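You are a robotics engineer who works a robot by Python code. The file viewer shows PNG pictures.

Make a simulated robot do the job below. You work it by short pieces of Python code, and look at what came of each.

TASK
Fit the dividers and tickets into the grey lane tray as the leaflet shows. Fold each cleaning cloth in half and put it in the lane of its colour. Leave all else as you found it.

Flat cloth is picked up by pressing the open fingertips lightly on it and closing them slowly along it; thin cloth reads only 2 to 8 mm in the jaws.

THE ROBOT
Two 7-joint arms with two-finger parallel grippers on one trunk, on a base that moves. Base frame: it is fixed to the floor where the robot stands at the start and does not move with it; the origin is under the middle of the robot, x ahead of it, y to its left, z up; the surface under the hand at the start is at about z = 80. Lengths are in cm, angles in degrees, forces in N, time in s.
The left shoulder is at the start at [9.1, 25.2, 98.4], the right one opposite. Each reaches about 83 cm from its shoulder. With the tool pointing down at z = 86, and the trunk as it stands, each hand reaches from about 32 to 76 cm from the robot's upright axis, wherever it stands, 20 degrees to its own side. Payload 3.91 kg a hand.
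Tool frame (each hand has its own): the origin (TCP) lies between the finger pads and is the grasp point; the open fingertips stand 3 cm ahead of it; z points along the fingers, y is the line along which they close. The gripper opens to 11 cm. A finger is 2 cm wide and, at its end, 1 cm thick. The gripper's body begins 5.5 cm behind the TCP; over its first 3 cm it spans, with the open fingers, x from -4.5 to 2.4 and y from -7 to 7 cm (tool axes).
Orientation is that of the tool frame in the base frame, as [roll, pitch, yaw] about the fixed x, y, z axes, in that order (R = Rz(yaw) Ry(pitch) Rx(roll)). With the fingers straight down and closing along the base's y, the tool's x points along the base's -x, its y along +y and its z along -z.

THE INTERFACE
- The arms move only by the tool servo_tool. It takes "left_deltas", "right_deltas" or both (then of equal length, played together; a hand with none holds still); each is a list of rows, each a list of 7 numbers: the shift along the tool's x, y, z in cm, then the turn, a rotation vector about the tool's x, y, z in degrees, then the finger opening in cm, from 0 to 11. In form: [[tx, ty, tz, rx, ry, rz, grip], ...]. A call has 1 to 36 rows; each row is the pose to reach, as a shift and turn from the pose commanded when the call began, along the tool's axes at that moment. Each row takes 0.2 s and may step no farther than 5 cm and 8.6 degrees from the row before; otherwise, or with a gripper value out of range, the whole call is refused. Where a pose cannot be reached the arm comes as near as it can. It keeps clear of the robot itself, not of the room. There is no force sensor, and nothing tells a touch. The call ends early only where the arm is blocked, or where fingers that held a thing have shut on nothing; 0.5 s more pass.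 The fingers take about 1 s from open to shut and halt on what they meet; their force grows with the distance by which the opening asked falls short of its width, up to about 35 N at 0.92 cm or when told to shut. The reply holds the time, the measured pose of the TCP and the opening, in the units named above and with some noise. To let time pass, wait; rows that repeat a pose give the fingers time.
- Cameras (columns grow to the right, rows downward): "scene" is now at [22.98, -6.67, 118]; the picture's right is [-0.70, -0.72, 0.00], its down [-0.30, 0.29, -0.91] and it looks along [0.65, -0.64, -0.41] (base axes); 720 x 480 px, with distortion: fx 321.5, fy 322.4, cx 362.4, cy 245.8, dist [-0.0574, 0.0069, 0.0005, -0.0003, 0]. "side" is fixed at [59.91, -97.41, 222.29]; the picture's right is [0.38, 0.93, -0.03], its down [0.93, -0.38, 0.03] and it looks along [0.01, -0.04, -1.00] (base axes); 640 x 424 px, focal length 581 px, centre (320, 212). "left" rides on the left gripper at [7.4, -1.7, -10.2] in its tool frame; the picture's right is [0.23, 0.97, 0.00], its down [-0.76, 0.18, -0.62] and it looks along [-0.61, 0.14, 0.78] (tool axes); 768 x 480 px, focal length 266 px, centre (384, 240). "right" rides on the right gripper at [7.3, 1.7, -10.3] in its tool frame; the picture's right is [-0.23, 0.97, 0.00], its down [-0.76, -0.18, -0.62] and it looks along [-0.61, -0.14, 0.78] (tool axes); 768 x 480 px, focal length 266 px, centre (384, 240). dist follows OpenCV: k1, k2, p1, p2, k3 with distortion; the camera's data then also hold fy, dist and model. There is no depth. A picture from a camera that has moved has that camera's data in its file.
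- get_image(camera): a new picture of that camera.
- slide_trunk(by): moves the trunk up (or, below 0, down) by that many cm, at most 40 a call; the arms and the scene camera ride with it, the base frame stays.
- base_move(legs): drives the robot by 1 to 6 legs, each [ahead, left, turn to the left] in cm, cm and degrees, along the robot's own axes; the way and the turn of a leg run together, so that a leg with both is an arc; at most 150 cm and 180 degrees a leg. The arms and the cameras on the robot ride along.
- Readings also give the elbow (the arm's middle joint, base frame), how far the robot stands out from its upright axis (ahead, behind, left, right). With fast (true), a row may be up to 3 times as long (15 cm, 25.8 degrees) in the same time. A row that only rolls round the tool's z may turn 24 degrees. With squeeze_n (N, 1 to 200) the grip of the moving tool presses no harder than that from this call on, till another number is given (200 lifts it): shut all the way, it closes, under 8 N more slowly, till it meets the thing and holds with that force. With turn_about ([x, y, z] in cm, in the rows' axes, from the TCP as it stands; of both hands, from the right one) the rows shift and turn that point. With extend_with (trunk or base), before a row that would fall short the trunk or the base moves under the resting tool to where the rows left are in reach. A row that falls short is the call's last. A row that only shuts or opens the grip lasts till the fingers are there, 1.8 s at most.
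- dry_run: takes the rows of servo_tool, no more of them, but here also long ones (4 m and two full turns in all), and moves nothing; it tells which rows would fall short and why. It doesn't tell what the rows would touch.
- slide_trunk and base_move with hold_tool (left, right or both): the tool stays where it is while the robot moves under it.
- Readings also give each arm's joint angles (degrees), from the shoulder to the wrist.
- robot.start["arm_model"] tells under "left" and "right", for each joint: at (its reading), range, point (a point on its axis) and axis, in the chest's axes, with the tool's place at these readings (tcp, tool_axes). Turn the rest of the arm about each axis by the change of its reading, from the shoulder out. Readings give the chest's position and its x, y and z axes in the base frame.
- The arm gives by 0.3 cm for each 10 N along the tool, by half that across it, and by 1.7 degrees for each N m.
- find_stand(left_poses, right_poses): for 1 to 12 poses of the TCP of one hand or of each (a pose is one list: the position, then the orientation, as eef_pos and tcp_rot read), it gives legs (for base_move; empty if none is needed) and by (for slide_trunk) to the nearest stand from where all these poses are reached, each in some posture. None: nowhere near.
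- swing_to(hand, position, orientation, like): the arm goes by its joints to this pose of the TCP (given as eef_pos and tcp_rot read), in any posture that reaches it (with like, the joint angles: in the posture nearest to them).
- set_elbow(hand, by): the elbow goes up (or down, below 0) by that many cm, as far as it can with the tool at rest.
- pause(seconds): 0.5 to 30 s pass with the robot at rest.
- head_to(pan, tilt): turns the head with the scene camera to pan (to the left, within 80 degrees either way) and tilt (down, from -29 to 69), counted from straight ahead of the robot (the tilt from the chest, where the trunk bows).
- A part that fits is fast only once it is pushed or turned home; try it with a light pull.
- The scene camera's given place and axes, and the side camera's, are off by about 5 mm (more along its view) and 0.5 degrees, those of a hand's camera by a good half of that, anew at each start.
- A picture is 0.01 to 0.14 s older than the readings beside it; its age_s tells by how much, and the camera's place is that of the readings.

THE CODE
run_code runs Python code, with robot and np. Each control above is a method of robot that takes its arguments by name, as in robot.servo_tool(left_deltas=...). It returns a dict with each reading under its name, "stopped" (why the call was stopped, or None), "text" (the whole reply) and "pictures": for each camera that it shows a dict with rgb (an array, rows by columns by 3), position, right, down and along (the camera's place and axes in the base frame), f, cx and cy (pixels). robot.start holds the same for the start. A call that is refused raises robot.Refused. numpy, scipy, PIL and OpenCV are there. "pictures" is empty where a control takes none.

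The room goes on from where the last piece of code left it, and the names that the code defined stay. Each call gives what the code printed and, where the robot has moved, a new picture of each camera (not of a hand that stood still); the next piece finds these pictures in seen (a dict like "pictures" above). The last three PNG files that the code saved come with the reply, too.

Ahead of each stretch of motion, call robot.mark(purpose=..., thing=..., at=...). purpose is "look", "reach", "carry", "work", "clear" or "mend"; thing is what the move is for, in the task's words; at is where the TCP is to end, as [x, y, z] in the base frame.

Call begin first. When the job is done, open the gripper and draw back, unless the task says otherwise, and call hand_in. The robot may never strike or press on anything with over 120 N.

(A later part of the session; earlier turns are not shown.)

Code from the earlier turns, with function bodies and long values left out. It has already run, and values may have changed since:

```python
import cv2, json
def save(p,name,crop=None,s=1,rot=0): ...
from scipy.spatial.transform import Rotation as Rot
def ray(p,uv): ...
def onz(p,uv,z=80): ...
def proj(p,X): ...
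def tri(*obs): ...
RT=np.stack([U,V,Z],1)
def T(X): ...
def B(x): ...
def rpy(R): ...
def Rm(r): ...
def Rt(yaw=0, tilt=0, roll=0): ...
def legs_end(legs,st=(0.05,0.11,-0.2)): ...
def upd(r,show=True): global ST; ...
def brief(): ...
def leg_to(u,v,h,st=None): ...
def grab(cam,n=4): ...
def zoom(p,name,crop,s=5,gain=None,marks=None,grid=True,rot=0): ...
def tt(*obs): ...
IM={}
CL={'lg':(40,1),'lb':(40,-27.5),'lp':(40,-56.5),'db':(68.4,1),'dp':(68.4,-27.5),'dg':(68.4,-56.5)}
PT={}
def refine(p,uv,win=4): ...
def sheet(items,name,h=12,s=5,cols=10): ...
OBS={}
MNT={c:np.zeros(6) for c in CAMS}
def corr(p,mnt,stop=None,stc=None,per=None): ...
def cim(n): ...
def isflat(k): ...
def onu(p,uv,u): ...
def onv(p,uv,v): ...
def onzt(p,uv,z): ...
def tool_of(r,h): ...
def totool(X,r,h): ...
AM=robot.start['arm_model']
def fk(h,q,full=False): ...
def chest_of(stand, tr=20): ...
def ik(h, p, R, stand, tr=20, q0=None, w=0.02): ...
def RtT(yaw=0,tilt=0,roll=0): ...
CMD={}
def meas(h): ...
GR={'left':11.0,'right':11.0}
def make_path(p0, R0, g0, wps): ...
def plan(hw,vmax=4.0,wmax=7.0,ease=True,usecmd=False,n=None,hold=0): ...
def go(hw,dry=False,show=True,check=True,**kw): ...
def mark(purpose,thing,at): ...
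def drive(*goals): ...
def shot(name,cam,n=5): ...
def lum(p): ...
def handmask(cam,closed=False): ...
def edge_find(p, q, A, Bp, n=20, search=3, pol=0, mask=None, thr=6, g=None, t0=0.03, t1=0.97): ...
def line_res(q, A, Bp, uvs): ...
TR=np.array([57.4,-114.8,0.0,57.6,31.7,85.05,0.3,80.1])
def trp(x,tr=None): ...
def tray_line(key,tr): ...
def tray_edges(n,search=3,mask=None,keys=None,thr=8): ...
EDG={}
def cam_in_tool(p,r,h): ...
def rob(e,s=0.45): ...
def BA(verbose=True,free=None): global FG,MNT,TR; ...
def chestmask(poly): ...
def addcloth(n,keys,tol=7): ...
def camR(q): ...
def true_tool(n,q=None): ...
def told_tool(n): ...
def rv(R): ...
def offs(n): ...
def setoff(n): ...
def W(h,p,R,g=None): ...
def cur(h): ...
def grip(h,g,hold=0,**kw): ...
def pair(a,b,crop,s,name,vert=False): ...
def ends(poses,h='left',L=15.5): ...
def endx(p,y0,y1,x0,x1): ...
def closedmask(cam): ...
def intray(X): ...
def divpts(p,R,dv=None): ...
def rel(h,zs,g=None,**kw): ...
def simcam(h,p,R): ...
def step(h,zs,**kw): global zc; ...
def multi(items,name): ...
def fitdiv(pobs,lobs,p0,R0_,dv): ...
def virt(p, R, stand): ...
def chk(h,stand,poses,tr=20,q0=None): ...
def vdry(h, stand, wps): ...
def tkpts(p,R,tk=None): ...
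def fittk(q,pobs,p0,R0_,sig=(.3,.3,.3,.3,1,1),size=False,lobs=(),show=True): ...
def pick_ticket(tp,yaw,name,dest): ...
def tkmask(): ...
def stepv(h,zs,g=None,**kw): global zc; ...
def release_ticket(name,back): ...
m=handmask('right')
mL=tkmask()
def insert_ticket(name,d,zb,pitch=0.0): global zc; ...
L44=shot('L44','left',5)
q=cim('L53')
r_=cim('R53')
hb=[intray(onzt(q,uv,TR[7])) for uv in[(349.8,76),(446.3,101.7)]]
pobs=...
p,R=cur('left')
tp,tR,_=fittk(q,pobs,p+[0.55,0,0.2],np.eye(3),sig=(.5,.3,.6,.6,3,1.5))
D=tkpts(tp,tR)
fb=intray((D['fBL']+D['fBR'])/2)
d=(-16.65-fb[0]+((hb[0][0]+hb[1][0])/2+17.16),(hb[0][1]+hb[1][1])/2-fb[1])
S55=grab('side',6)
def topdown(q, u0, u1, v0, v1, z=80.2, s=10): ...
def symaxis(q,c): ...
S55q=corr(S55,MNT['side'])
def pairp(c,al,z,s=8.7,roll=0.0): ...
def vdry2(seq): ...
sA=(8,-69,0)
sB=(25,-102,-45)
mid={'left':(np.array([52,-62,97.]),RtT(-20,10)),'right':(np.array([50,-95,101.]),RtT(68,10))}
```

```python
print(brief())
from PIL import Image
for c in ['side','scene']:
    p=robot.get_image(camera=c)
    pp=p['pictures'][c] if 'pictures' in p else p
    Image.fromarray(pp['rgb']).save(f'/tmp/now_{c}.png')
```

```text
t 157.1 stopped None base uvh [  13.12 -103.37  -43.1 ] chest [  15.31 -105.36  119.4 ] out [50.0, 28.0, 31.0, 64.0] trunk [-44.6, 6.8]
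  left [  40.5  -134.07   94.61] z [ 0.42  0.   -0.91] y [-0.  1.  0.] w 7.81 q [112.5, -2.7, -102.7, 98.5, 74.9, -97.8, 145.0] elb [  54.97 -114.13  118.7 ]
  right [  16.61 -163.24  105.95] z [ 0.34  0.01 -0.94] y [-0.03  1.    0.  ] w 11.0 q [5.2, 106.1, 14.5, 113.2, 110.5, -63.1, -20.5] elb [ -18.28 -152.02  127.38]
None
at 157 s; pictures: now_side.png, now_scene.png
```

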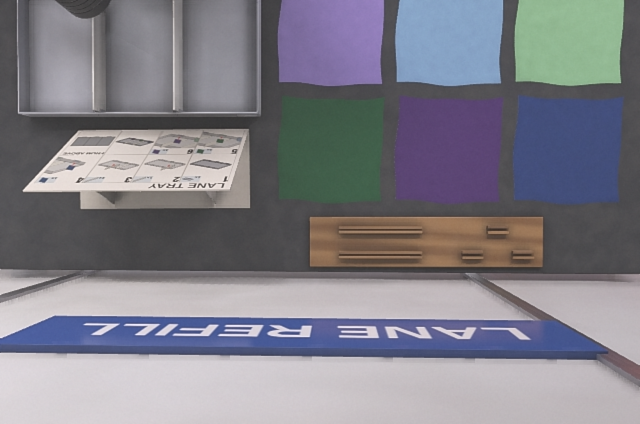

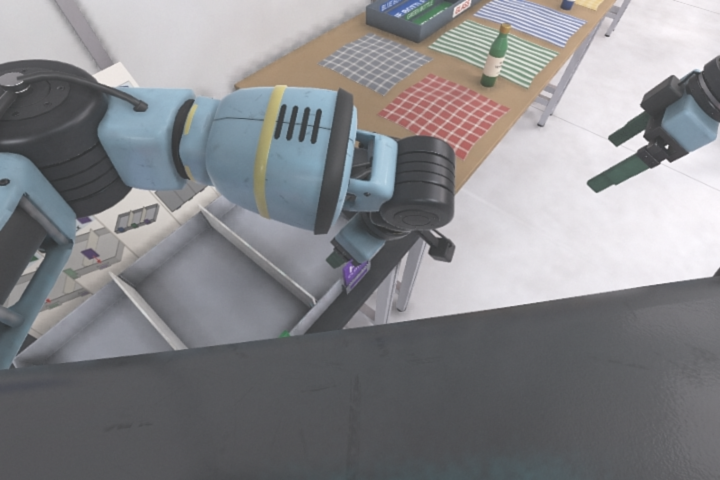

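```python
import os
def leaf(name,s=22):
    q=cim(name)
    o=np.array([91.3,-88.8,106.4]);ex=np.array([0,-1,0.]);ey=np.array([76.2-91.3,0,80.4-106.4]);Ly=np.linalg.norm(ey);ey/=Ly
    xs=(np.arange(int(43*s))+.5)/s;ys=(np.arange(int(Ly*s))+.5)/s
    G=o+xs[None,:,None]*ex+ys[:,None,None]*ey;X=G.reshape(-1,3)@RT.T
    uv=proj(q,X);bad=((X-q['position'])@q['along']<1);uv[bad]=-10
    h,w=q['rgb'].shape[:2]
    ins=((uv[:,0]>0)&(uv[:,0]<w)&(uv[:,1]>0)&(uv[:,1]<h))
    a=cv2.remap(np.asarray(q['rgb'],np.float32),uv[:,0].reshape(len(ys),-1).astype(np.float32),uv[:,1].reshape(len(ys),-1).astype(np.float32),cv2.INTER_CUBIC)
    U=uv.reshape(len(ys),-1,2);res=np.linalg.norm(U[len(ys)//2,len(xs)//2+s]-U[len(ys)//2,len(xs)//2])
    return np.clip(a,0,255).astype(np.uint8),ins.mean(),res
sc=[]
for n in IM:
    try:
        a,f,res=leaf(n,4);sc.append((round(res,1),round(f,2),n))
    except Exception as e: pass
sc=[x for x in sorted(sc,reverse=True) if x[1]>0.5];print(sc[:14])
for i,x in enumerate(sc[:3]): Image.fromarray(leaf(x[2])[0]).save(f'/tmp/lf{i}.png')
```

```text
[(np.float64(11.2), np.float64(0.52), 'L13'), (np.float64(10.7), np.float64(0.57), 'L17'), (np.float64(10.7), np.float64(0.57), 'L12'), (np.float64(8.6), np.float64(0.57), 'L24'), (np.float64(8.4), np.float64(0.52), 'R4'), (np.float64(8.3), np.float64(0.52), 'R14'), (np.float64(8.3), np.float64(0.52), 'R13'), (np.float64(8.3), np.float64(0.52), 'R12'), (np.float64(8.3), np.float64(0.52), 'R11'), (np.float64(8.2), np.float64(0.91), 'L11'), (np.float64(7.1), np.float64(0.95), 'L3'), (np.float64(7.0), np.float64(1.0), 'L42'), (np.float64(6.9), np.float64(1.0), 'L4'), (np.float64(6.0), np.float64(1.0), 'L34')]
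at 157 s; pictures: lf0.png, lf1.png, lf2.png
```

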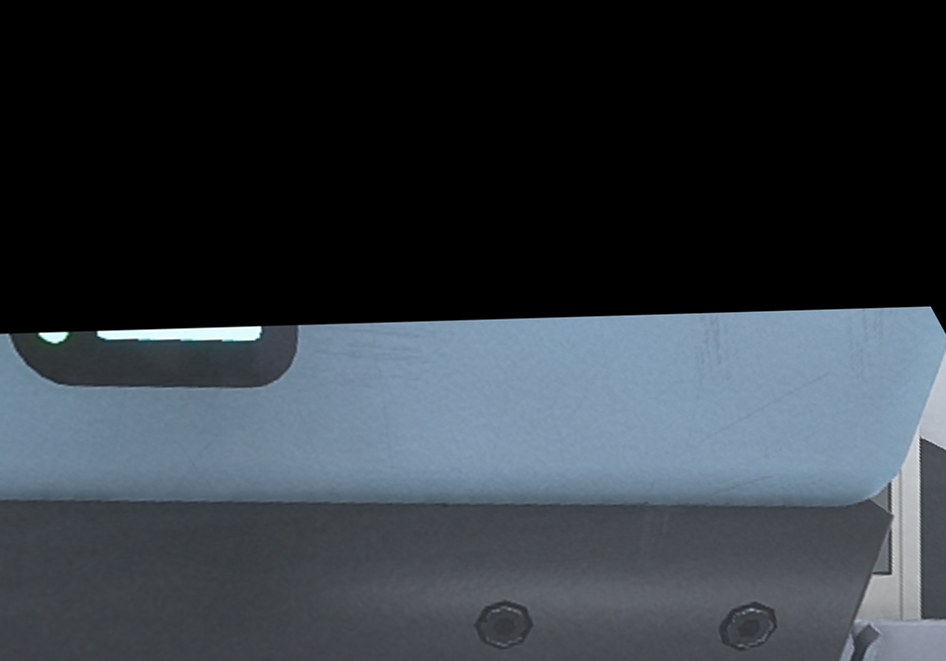

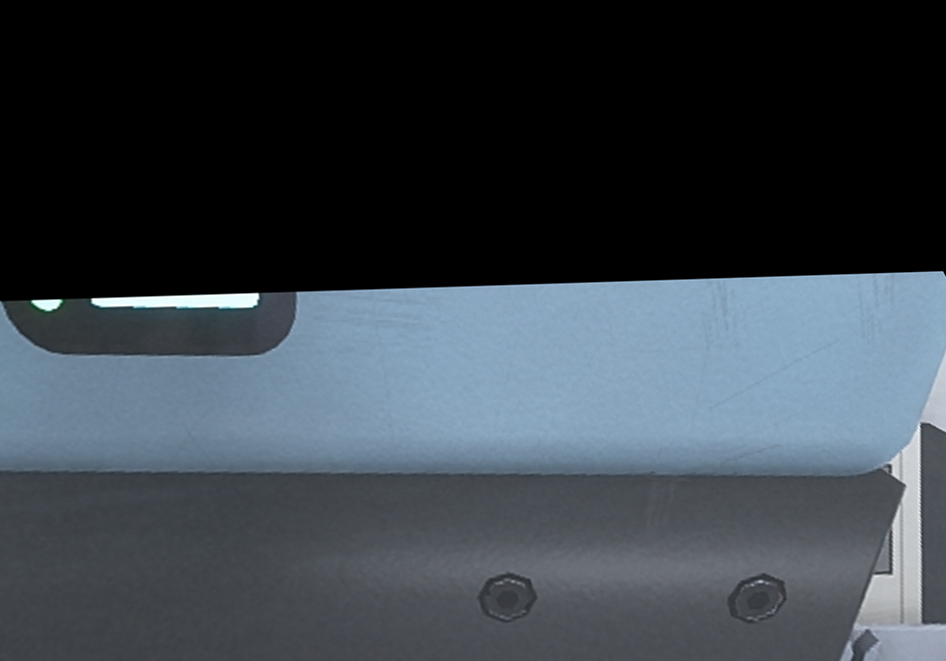

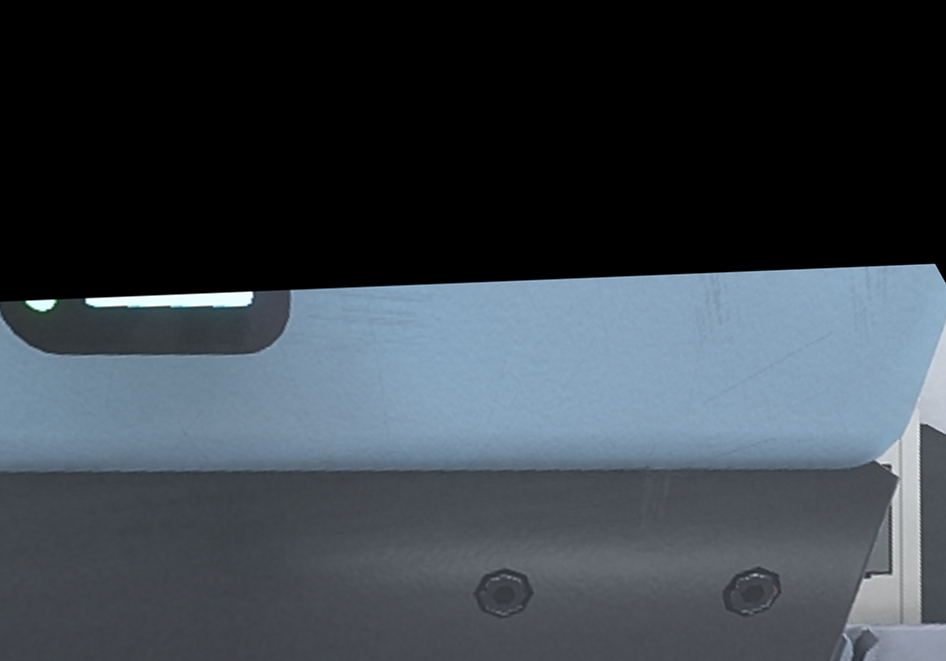

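```python
for i,x in enumerate(['L3','L42','L4']): Image.fromarray(leaf(x)[0]).save(f'/tmp/lf{i}.png')
```

```text
at 157 s; pictures: lf0.png, lf1.png, lf2.png
```

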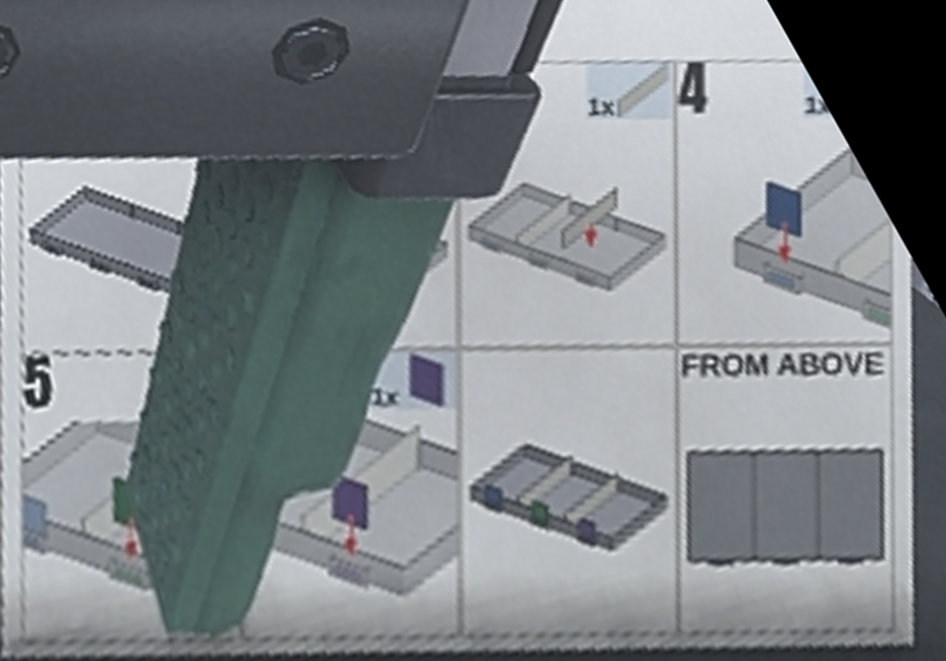

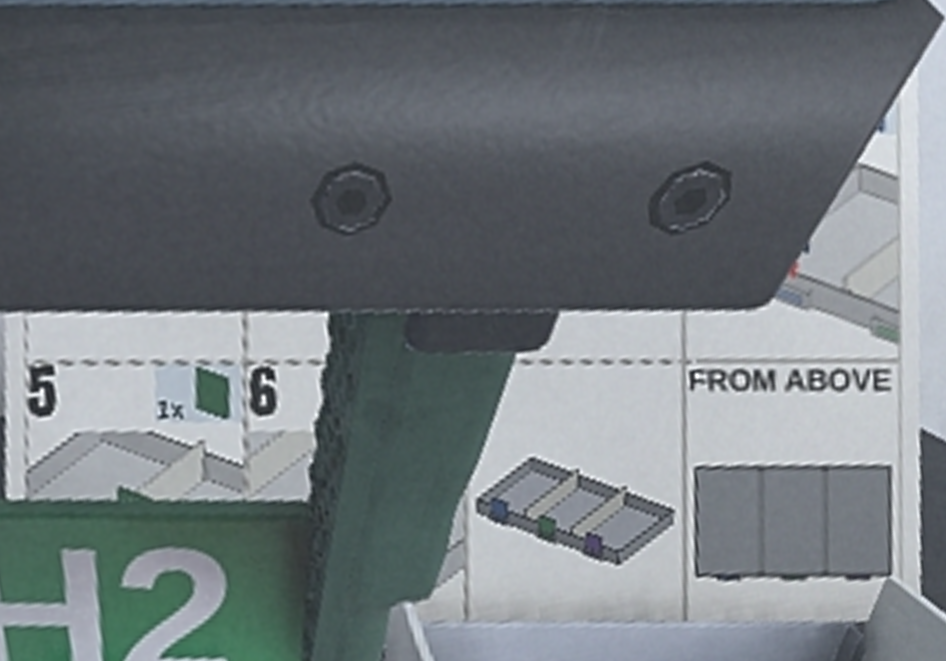

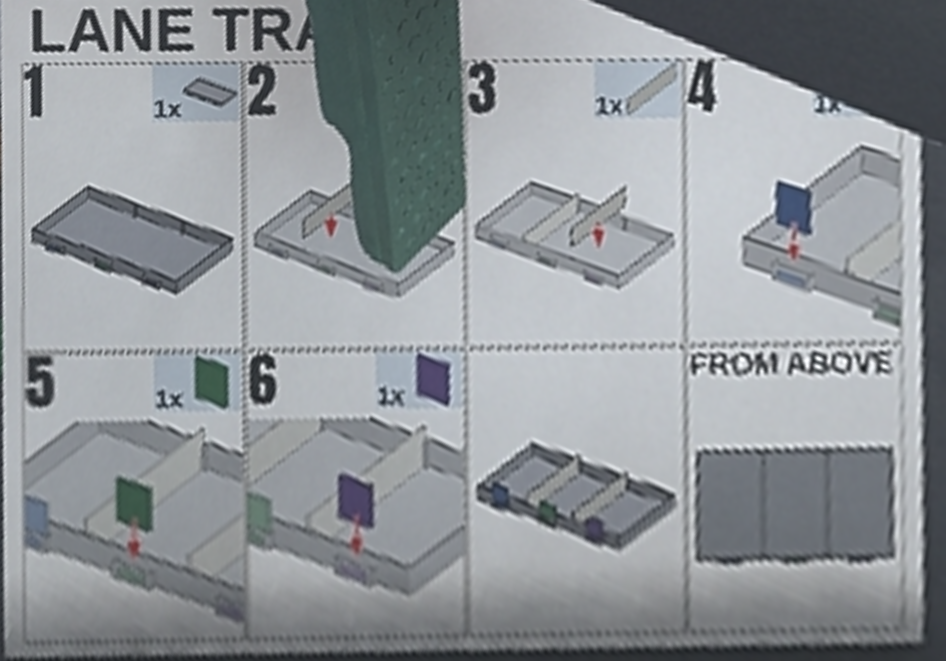

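```python
CL={'lg':(52.2,-11.7),'lb':(52.3,-40.3),'lp':(52.4,-69.0),'db':(80.77,-11.68),'dp':(80.87,-40.27),'dg':(80.96,-68.78)}
c=np.array(CL['lp'])+[0.3,-0.1]
P=pairp(c,90,100)
mark('reach','light purple cleaning cloth',[c[0],c[1]+8.7,83])
drive((8,-69,0))
go({'left':[(P['left'][0],P['left'][1],5.0)]},dry=True)
chk('right',(8,-69,0),{'pre':P['right']},q0=[95,26,-97,100,72,-79,-14])
```

```text
t 160.4 stopped None base uvh [  7.85 -68.99  -0.6 ] chest [ 11.12 -69.22 119.41] out [50.0, 28.0, 31.0, 64.0] trunk [-44.5, 6.9]
  left [ 49.09 -73.4   94.62] z [ 0.31  0.29 -0.91] y [-0.68  0.73  0.  ] w 7.81 q [112.5, -2.7, -102.8, 98.4, 74.9, -97.8, 145.1] elb [ 46.25 -48.88 118.7 ]
  right [  51.19 -111.05  105.93] z [ 0.24  0.24 -0.94] y [-0.7   0.72  0.  ] w 11.0 q [5.2, 106.1, 14.5, 113.2, 110.5, -63.1, -20.5] elb [  17.79 -126.27  127.4 ]
22 rows: every row is in reach
    pre [110.  28. -87. 107.  89. -93. -11.] 0.0 0.0 elb [  44. -107.  118.] wrist(robot) [ 45.  -9. 119.] elb(robot) [ 36. -38. 118.]
at 160 s; pictures: scene, right, left, side
```

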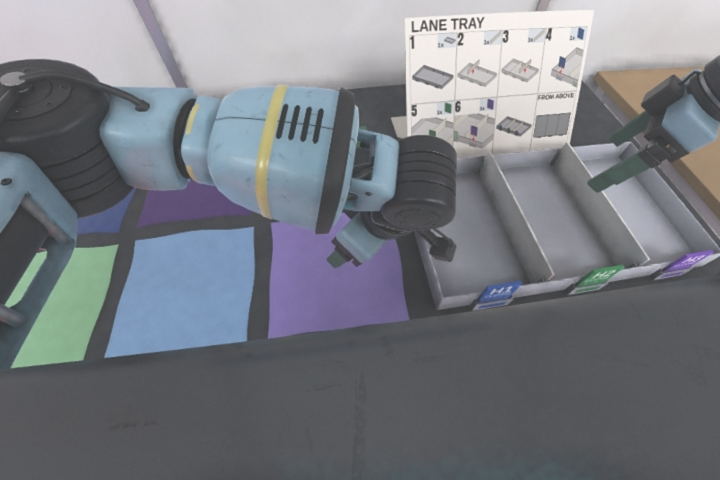

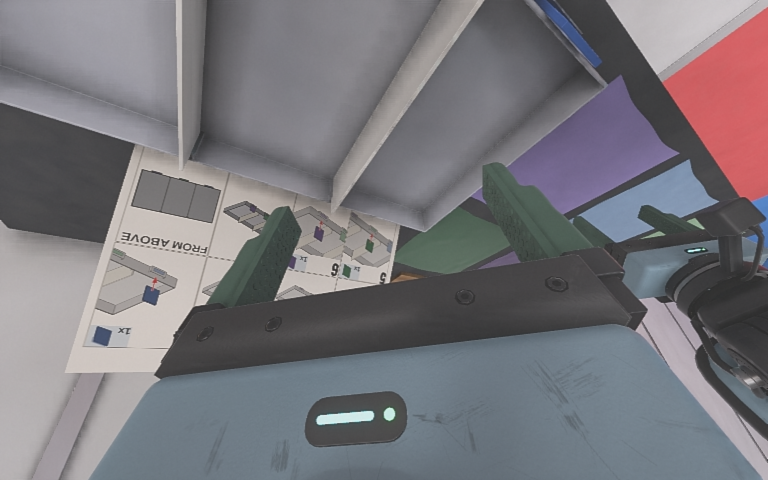

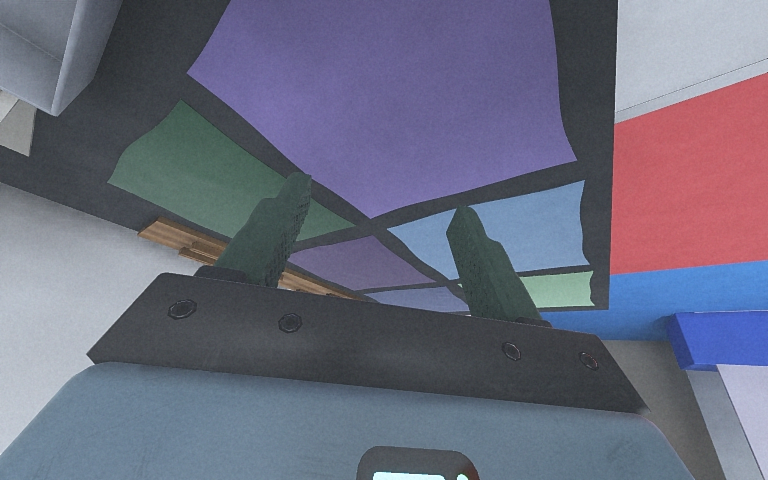

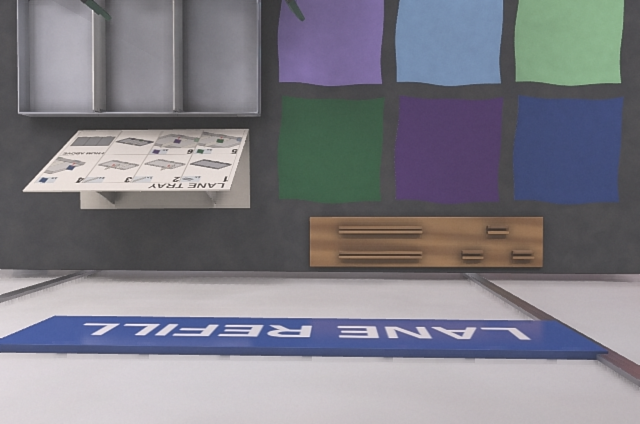

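```python
go({'left':[(P['left'][0]-[0,0,2],P['left'][1],5.0)]},wmax=8)
mark('reach','light purple cleaning cloth',[c[0],c[1]-8.7,83])
try:
    r=robot.swing_to(hand='right',position=[float(x) for x in B(P['right'][0]-[0,0,1])],orientation=[float(x) for x in rpy(RT@P['right'][1])],like=[108,24,-90,107,86,-91,-11])
    upd(r);CMD.pop('right',None);print(r['text'][:300])
except robot.Refused as e: print('refused',e)
for n,cam in (('L60','left'),('R60','right'),('C60','scene')): shot(n,cam,4)
ims=[]
for n in ('L60','R60','C60'):
    a,us,vs=topdown(cim(n),c[0]-16,c[0]+16,c[1]-16,c[1]+16);ims.append(a)
Image.fromarray(np.hstack(ims).astype(np.uint8)).save('/tmp/td.png')
```

```text
t 164.9 stopped None base uvh [  7.83 -68.97  -0.6 ] chest [ 11.02 -69.17 119.46] out [50.0, 28.0, 45.0, 64.0] trunk [-44.5, 6.9]
  left [ 52.65 -60.35  98.02] z [ 0.  0. -1.] y [1. 0. 0.] w 5.1 q [118.9, 28.2, -102.1, 107.5, 93.9, -80.0, -10.9] elb [ 43.86 -31.23 122.19]
  right [  51.13 -110.94  105.99] z [ 0.24  0.24 -0.94] y [-0.7   0.72  0.  ] w 11.0 q [5.0, 106.2, 14.5, 113.2, 110.5, -63.0, -20.5] elb [  17.75 -126.15  127.5 ]
   left 21 rows; err [-0.05  0.05  0.02] [0.  0.  0.1]
t 169.4 stopped None base uvh [  7.83 -68.97  -0.6 ] chest [ 11.04 -69.18 119.41] out [52.0, 28.0, 45.0, 43.0] trunk [-44.5, 6.9]
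  left [ 52.66 -60.37  98.03] z [-0.  0. -1.] y [1. 0. 0.] w 5.1 q [119.0, 28.2, -102.0, 107.5, 93.9, -80.1, -10.8] elb [ 43.88 -31.23 122.1 ]
  right [ 52.72 -77.81  99.07] z [ 0. -0. -1.] y [-1. -0. -0.] w 11.0 q [109.0, 27.0, -88.2, 105.9, 88.0, -91.4, -12.0] elb [  43.42 -107.14  117.47]
clock: 169.4
left_eef_pos: [25.42, -75.97, 98.03]
left_tcp_rot: [180.0, -0.1, 67.6]
left_width: 5.1
left_joint angles: [119.0, 28.2, -102.0, 107.5, 93.9, -80.1, -10.8]
left_elbow: [28.51, -45.7, 122.1]
right_eef_pos: [18.77, -92.09, 99.07]
right_tcp_rot: [-179.9, -0.2, -112.5]
right_width: 11.0
righ
at 169 s; pictures: scene, right, left, side, td.png
```

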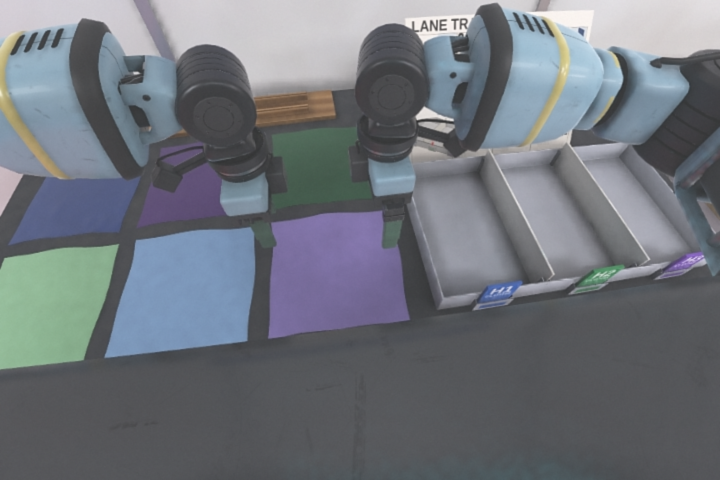

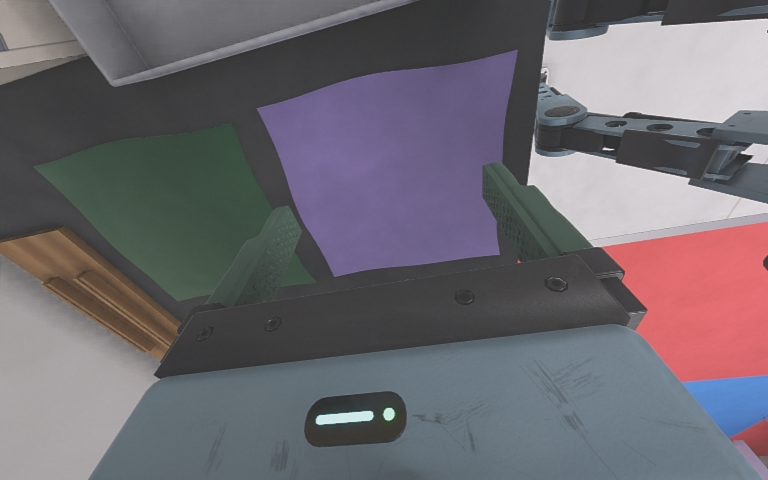

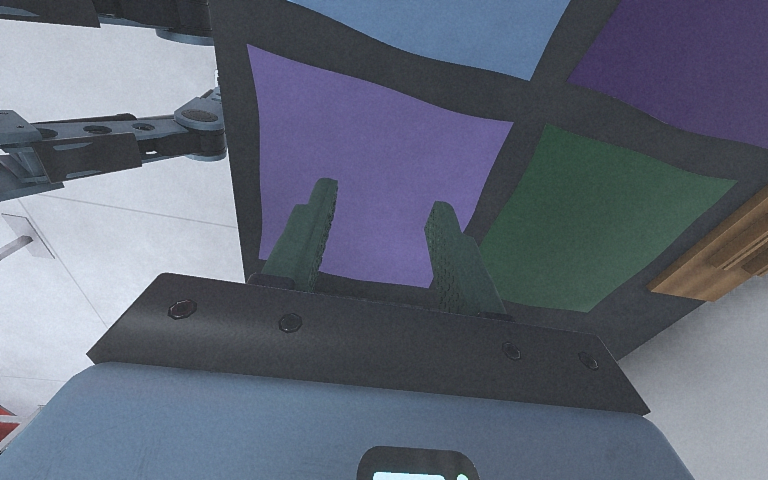

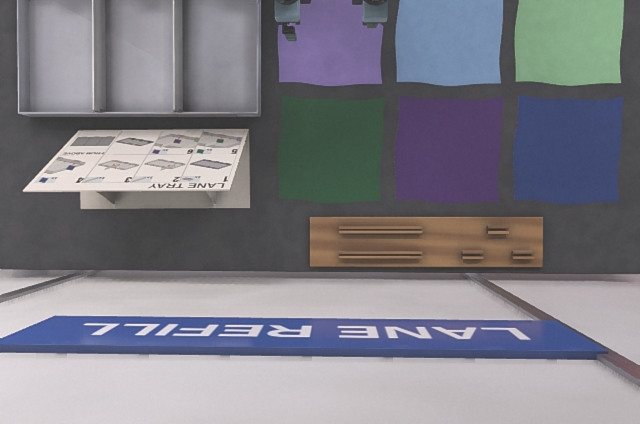

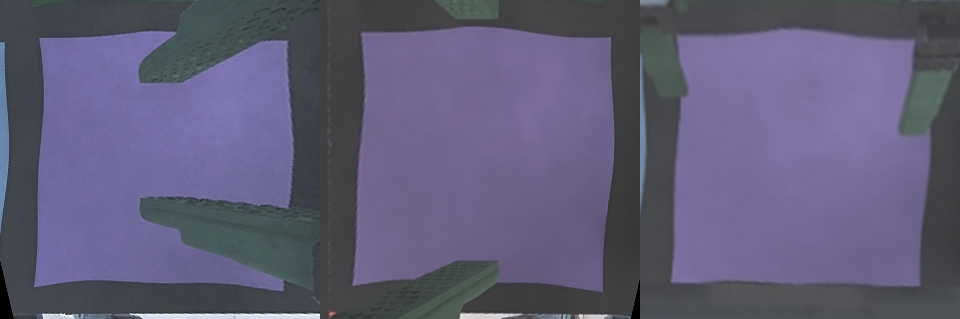

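```python
c=np.array([52.52,-69.25]);al=89.5
P=pairp(c,al,84.0)
go({h:[(P[h][0],P[h][1],5.0)] for h in P},vmax=3.0)
for n,cam in (('L61','left'),('R61','right')): shot(n,cam,5)
zoom(IM['L61'][0],'/tmp/a.png',(100,0,668,320),2,'auto');zoom(IM['R61'][0],'/tmp/b.png',(100,0,668,320),2,'auto')
ims=[]
for n in ('L61','R61'):
    a,us,vs=topdown(cim(n),c[0]-16,c[0]+16,c[1]-16,c[1]+16,s=20);ims.append(a)
Image.fromarray(np.hstack(ims).astype(np.uint8)).save('/tmp/td.png')
```

```text
t 171.6 stopped None base uvh [  7.83 -68.97  -0.6 ] chest [ 11.03 -69.17 119.44] out [50.0, 28.0, 44.0, 43.0] trunk [-44.5, 6.9]
  left [ 52.64 -60.56  83.98] z [ 0.  0. -1.] y [ 1.   -0.01  0.  ] w 5.1 q [105.2, 24.5, -109.9, 100.5, 79.9, -69.3, -11.4] elb [ 44.51 -33.05 114.42]
  right [ 52.41 -77.85  83.9 ] z [-0.    0.01 -1.  ] y [-1.    0.01  0.  ] w 4.94 q [95.3, 25.5, -97.3, 99.7, 73.2, -78.5, -13.6] elb [  42.43 -106.36  109.7 ]
   left 8 rows; err [ 0.04 -0.01 -0.02] [ 0.1 -0.  -0.3]
   right 8 rows; err [-0.03  0.1  -0.1 ] [0.3 0.1 0.1]
at 172 s; pictures: scene, right, left, side, a.png, b.png, td.png
```

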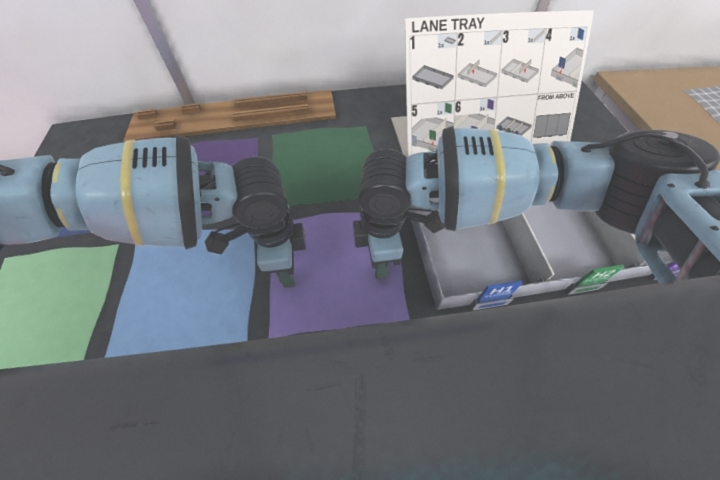

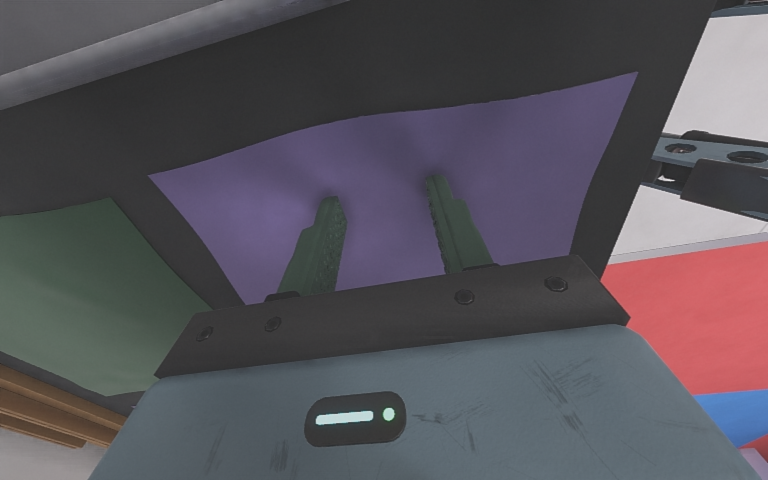

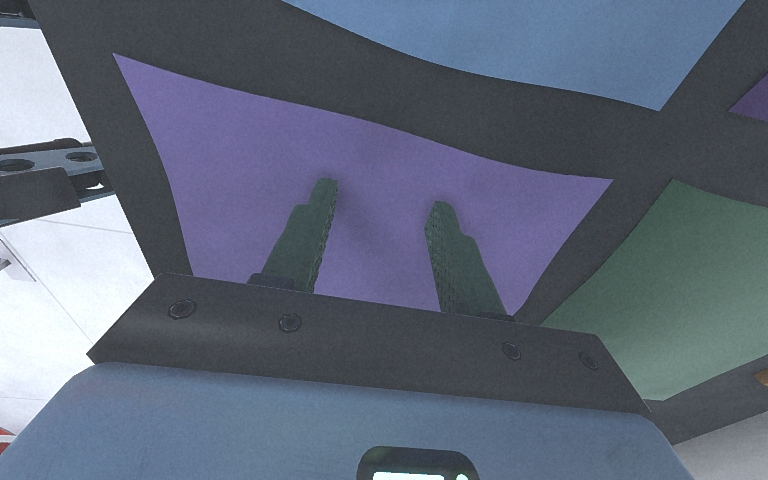

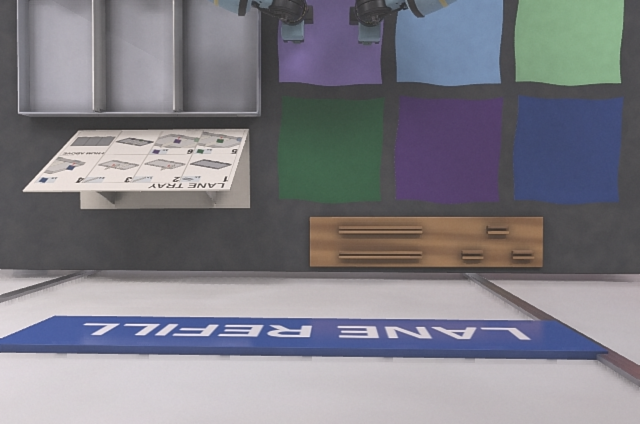

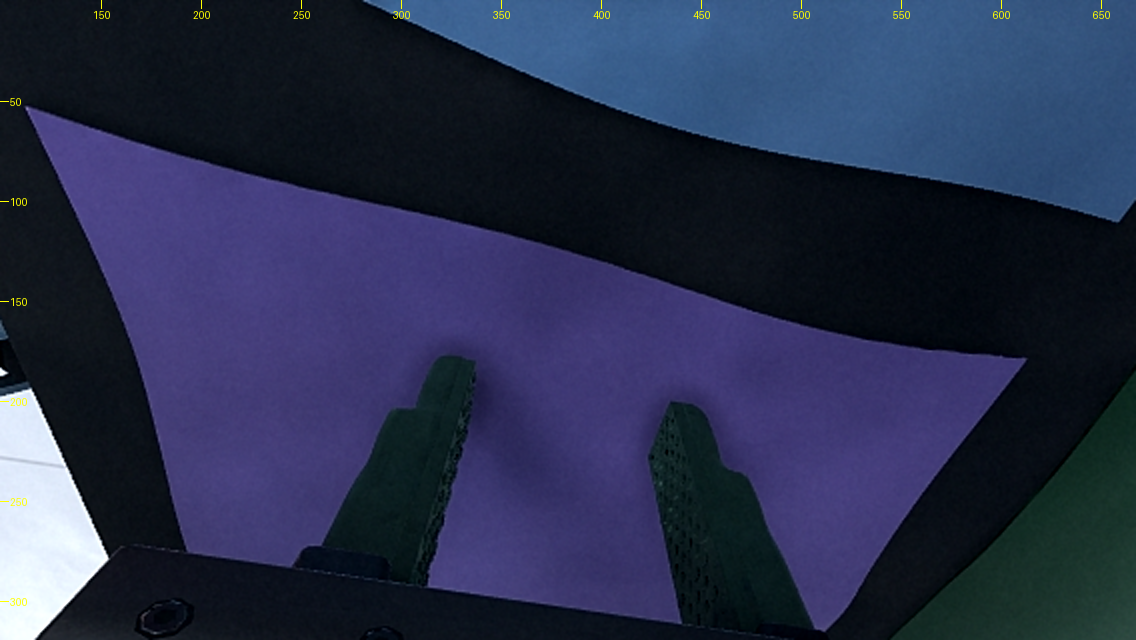

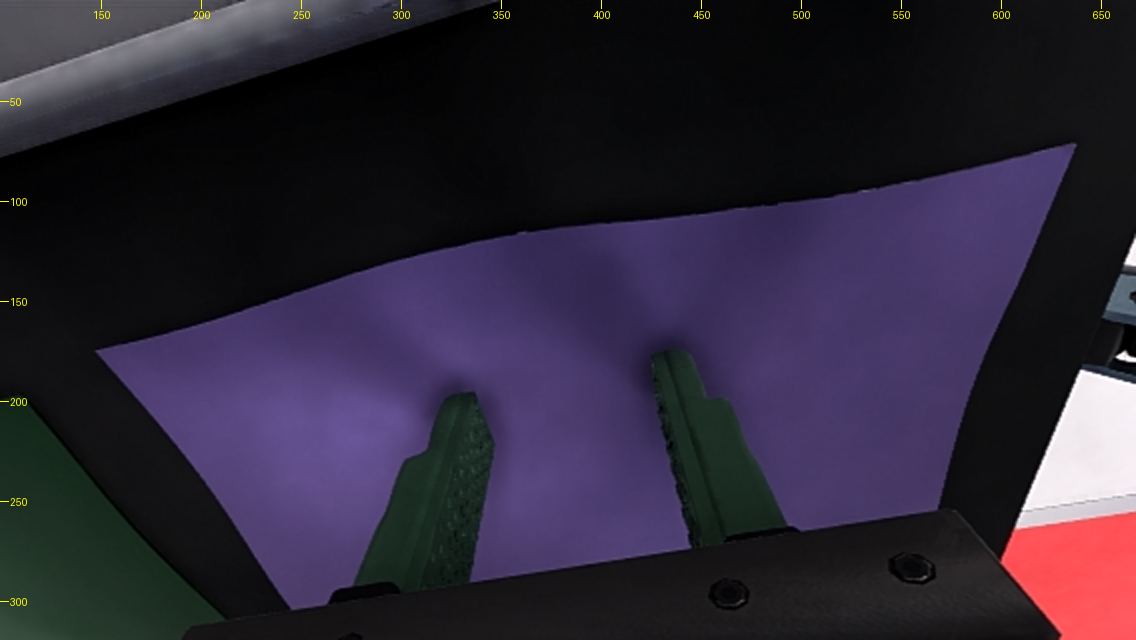

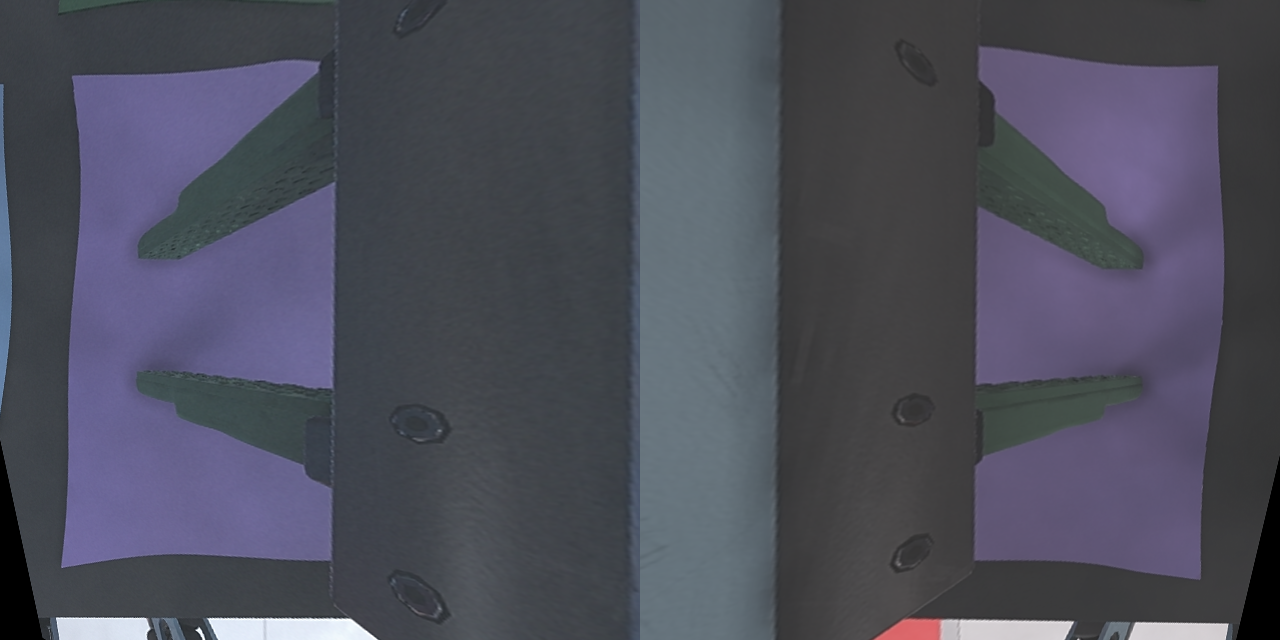

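```python
def zread(n=4):
    zs={'left':[],'right':[]}
    for h in zs: zs[h].append(meas(h)[0][2])
    return {h:np.mean(z) for h,z in zs.items()}
ZC=zread()
def step2(dl,dr,n=2,g=None):
    rows={}
    for h,d in (('left',dl),('right',dr)):
        p,R=meas(h);dn=R.T@np.array([0,0,-1.]);gg=GR[h] if g is None else g
        fr=[1.0] if n==1 else [0.65,1.0] if n==2 else list(np.sin(np.linspace(0,np.pi/2,n+1)[1:]))
        rows[h+'_deltas']=[[float(x) for x in dn*d*f]+[0,0,0,gg] for f in fr];ZC[h]-=d
    r=robot.servo_tool(**rows);upd(r,False)
    for h in ('left','right'):
        p,R=meas(h);print(h,f'cmd {ZC[h]:.2f} meas {p[2]:.2f} give {p[2]-ZC[h]:.2f}',p[:2],'z',R[:,2],'w',r[h+'_width'],r['stopped'])
    return r
mark('work','light purple cleaning cloth',[c[0],c[1]+8.7,82.9])
step2(1.15,0.85,3)
```

```text
left cmd 82.83 meas 82.87 give 0.04 [ 52.57 -60.55] z [ 0.  0. -1.] w 5.0 None
right cmd 83.05 meas 83.43 give 0.38 [ 52.42 -77.85] z [-0.  0. -1.] w 4.94 None
at 173 s; pictures: scene, right, left, side
```

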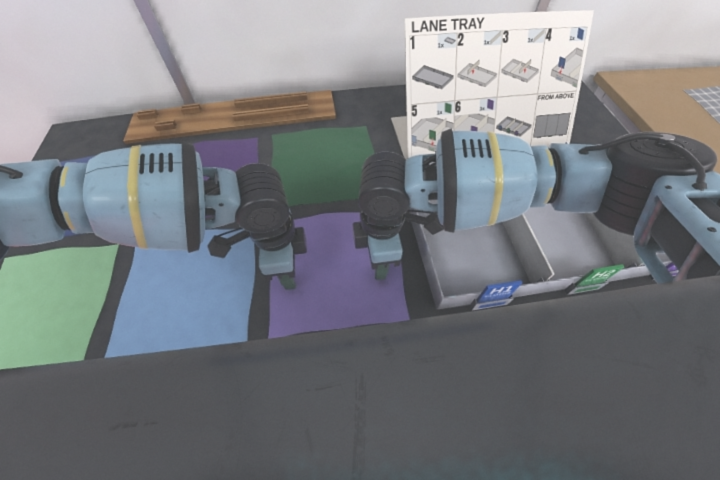

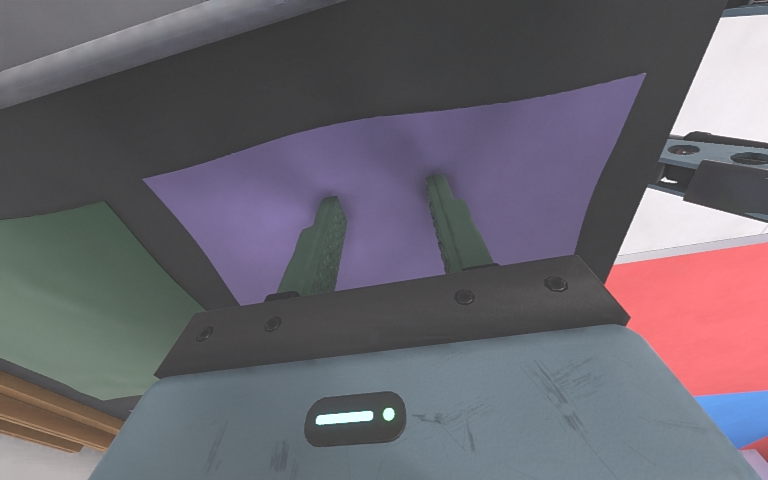

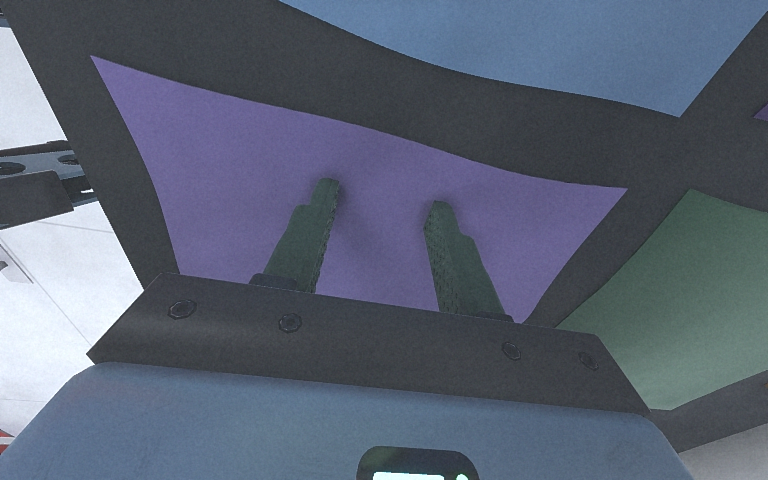

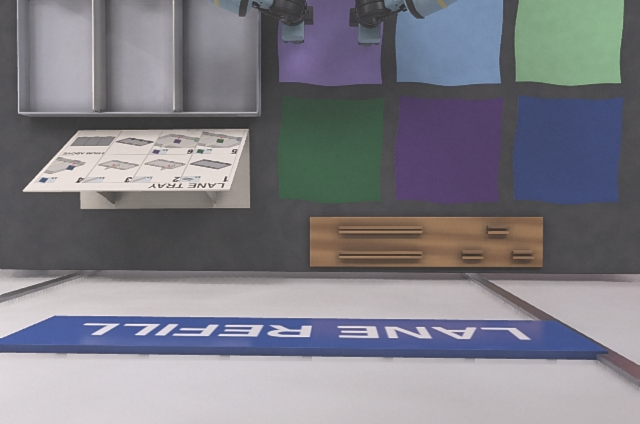

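```python
step2(0.3,-0.08,1)
```

```text
left cmd 82.53 meas 82.84 give 0.31 [ 52.59 -60.55] z [ 0.  0. -1.] w 5.0 None
right cmd 83.13 meas 83.43 give 0.30 [ 52.41 -77.86] z [ 0.  0. -1.] w 4.94 None
at 174 s; pictures: scene, side
```

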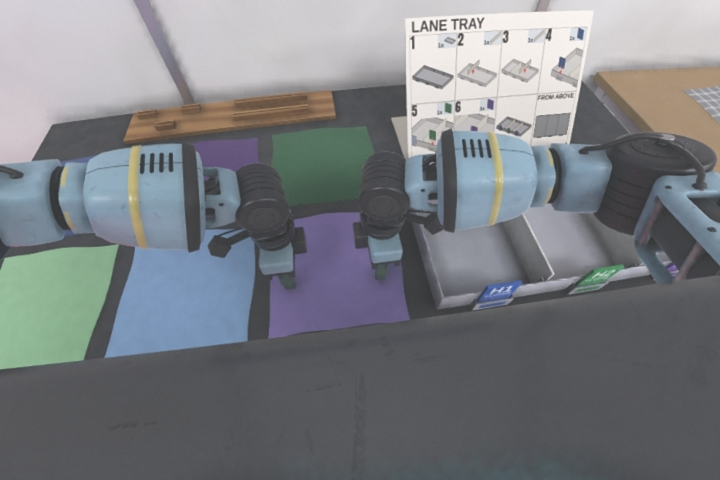

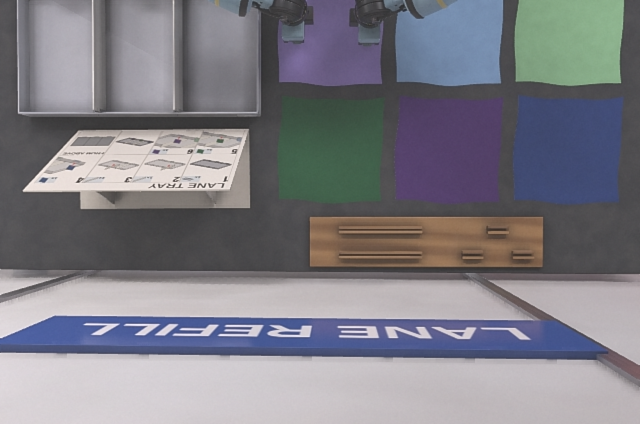

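```python
def pinch(gs=(4.4,3.8,3.2,2.6,2.0,1.3,0)):
    rows=[[0,0,0,0,0,0,float(g)] for g in gs]
    r=robot.servo_tool(left_deltas=rows,right_deltas=rows);upd(r);GR['left']=GR['right']=gs[-1];return r
pinch()
for n,cam in (('L62','left'),('R62','right')): shot(n,cam,4)
zoom(IM['L62'][0],'/tmp/a.png',(100,0,668,320),2,'auto');zoom(IM['R62'][0],'/tmp/b.png',(100,0,668,320),2,'auto')
```

```text
t 181.2 stopped None base uvh [  7.83 -68.97  -0.6 ] chest [ 10.96 -69.15 119.4 ] out [50.0, 28.0, 43.0, 43.0] trunk [-44.5, 6.9]
  left [ 52.55 -60.58  82.83] z [-0. -0. -1.] y [ 1.   -0.01 -0.  ] w 0.0 q [104.6, 24.1, -111.0, 99.5, 79.5, -67.6, -11.5] elb [ 44.54 -33.34 113.91]
  right [ 52.37 -77.73  83.44] z [ 0.01  0.   -1.  ] y [-1.    0.01 -0.01] w 0.78 q [94.8, 25.2, -97.4, 99.3, 72.4, -78.3, -13.1] elb [  42.44 -106.13  109.41]
at 181 s; pictures: scene, right, left, side, a.png, b.png
```

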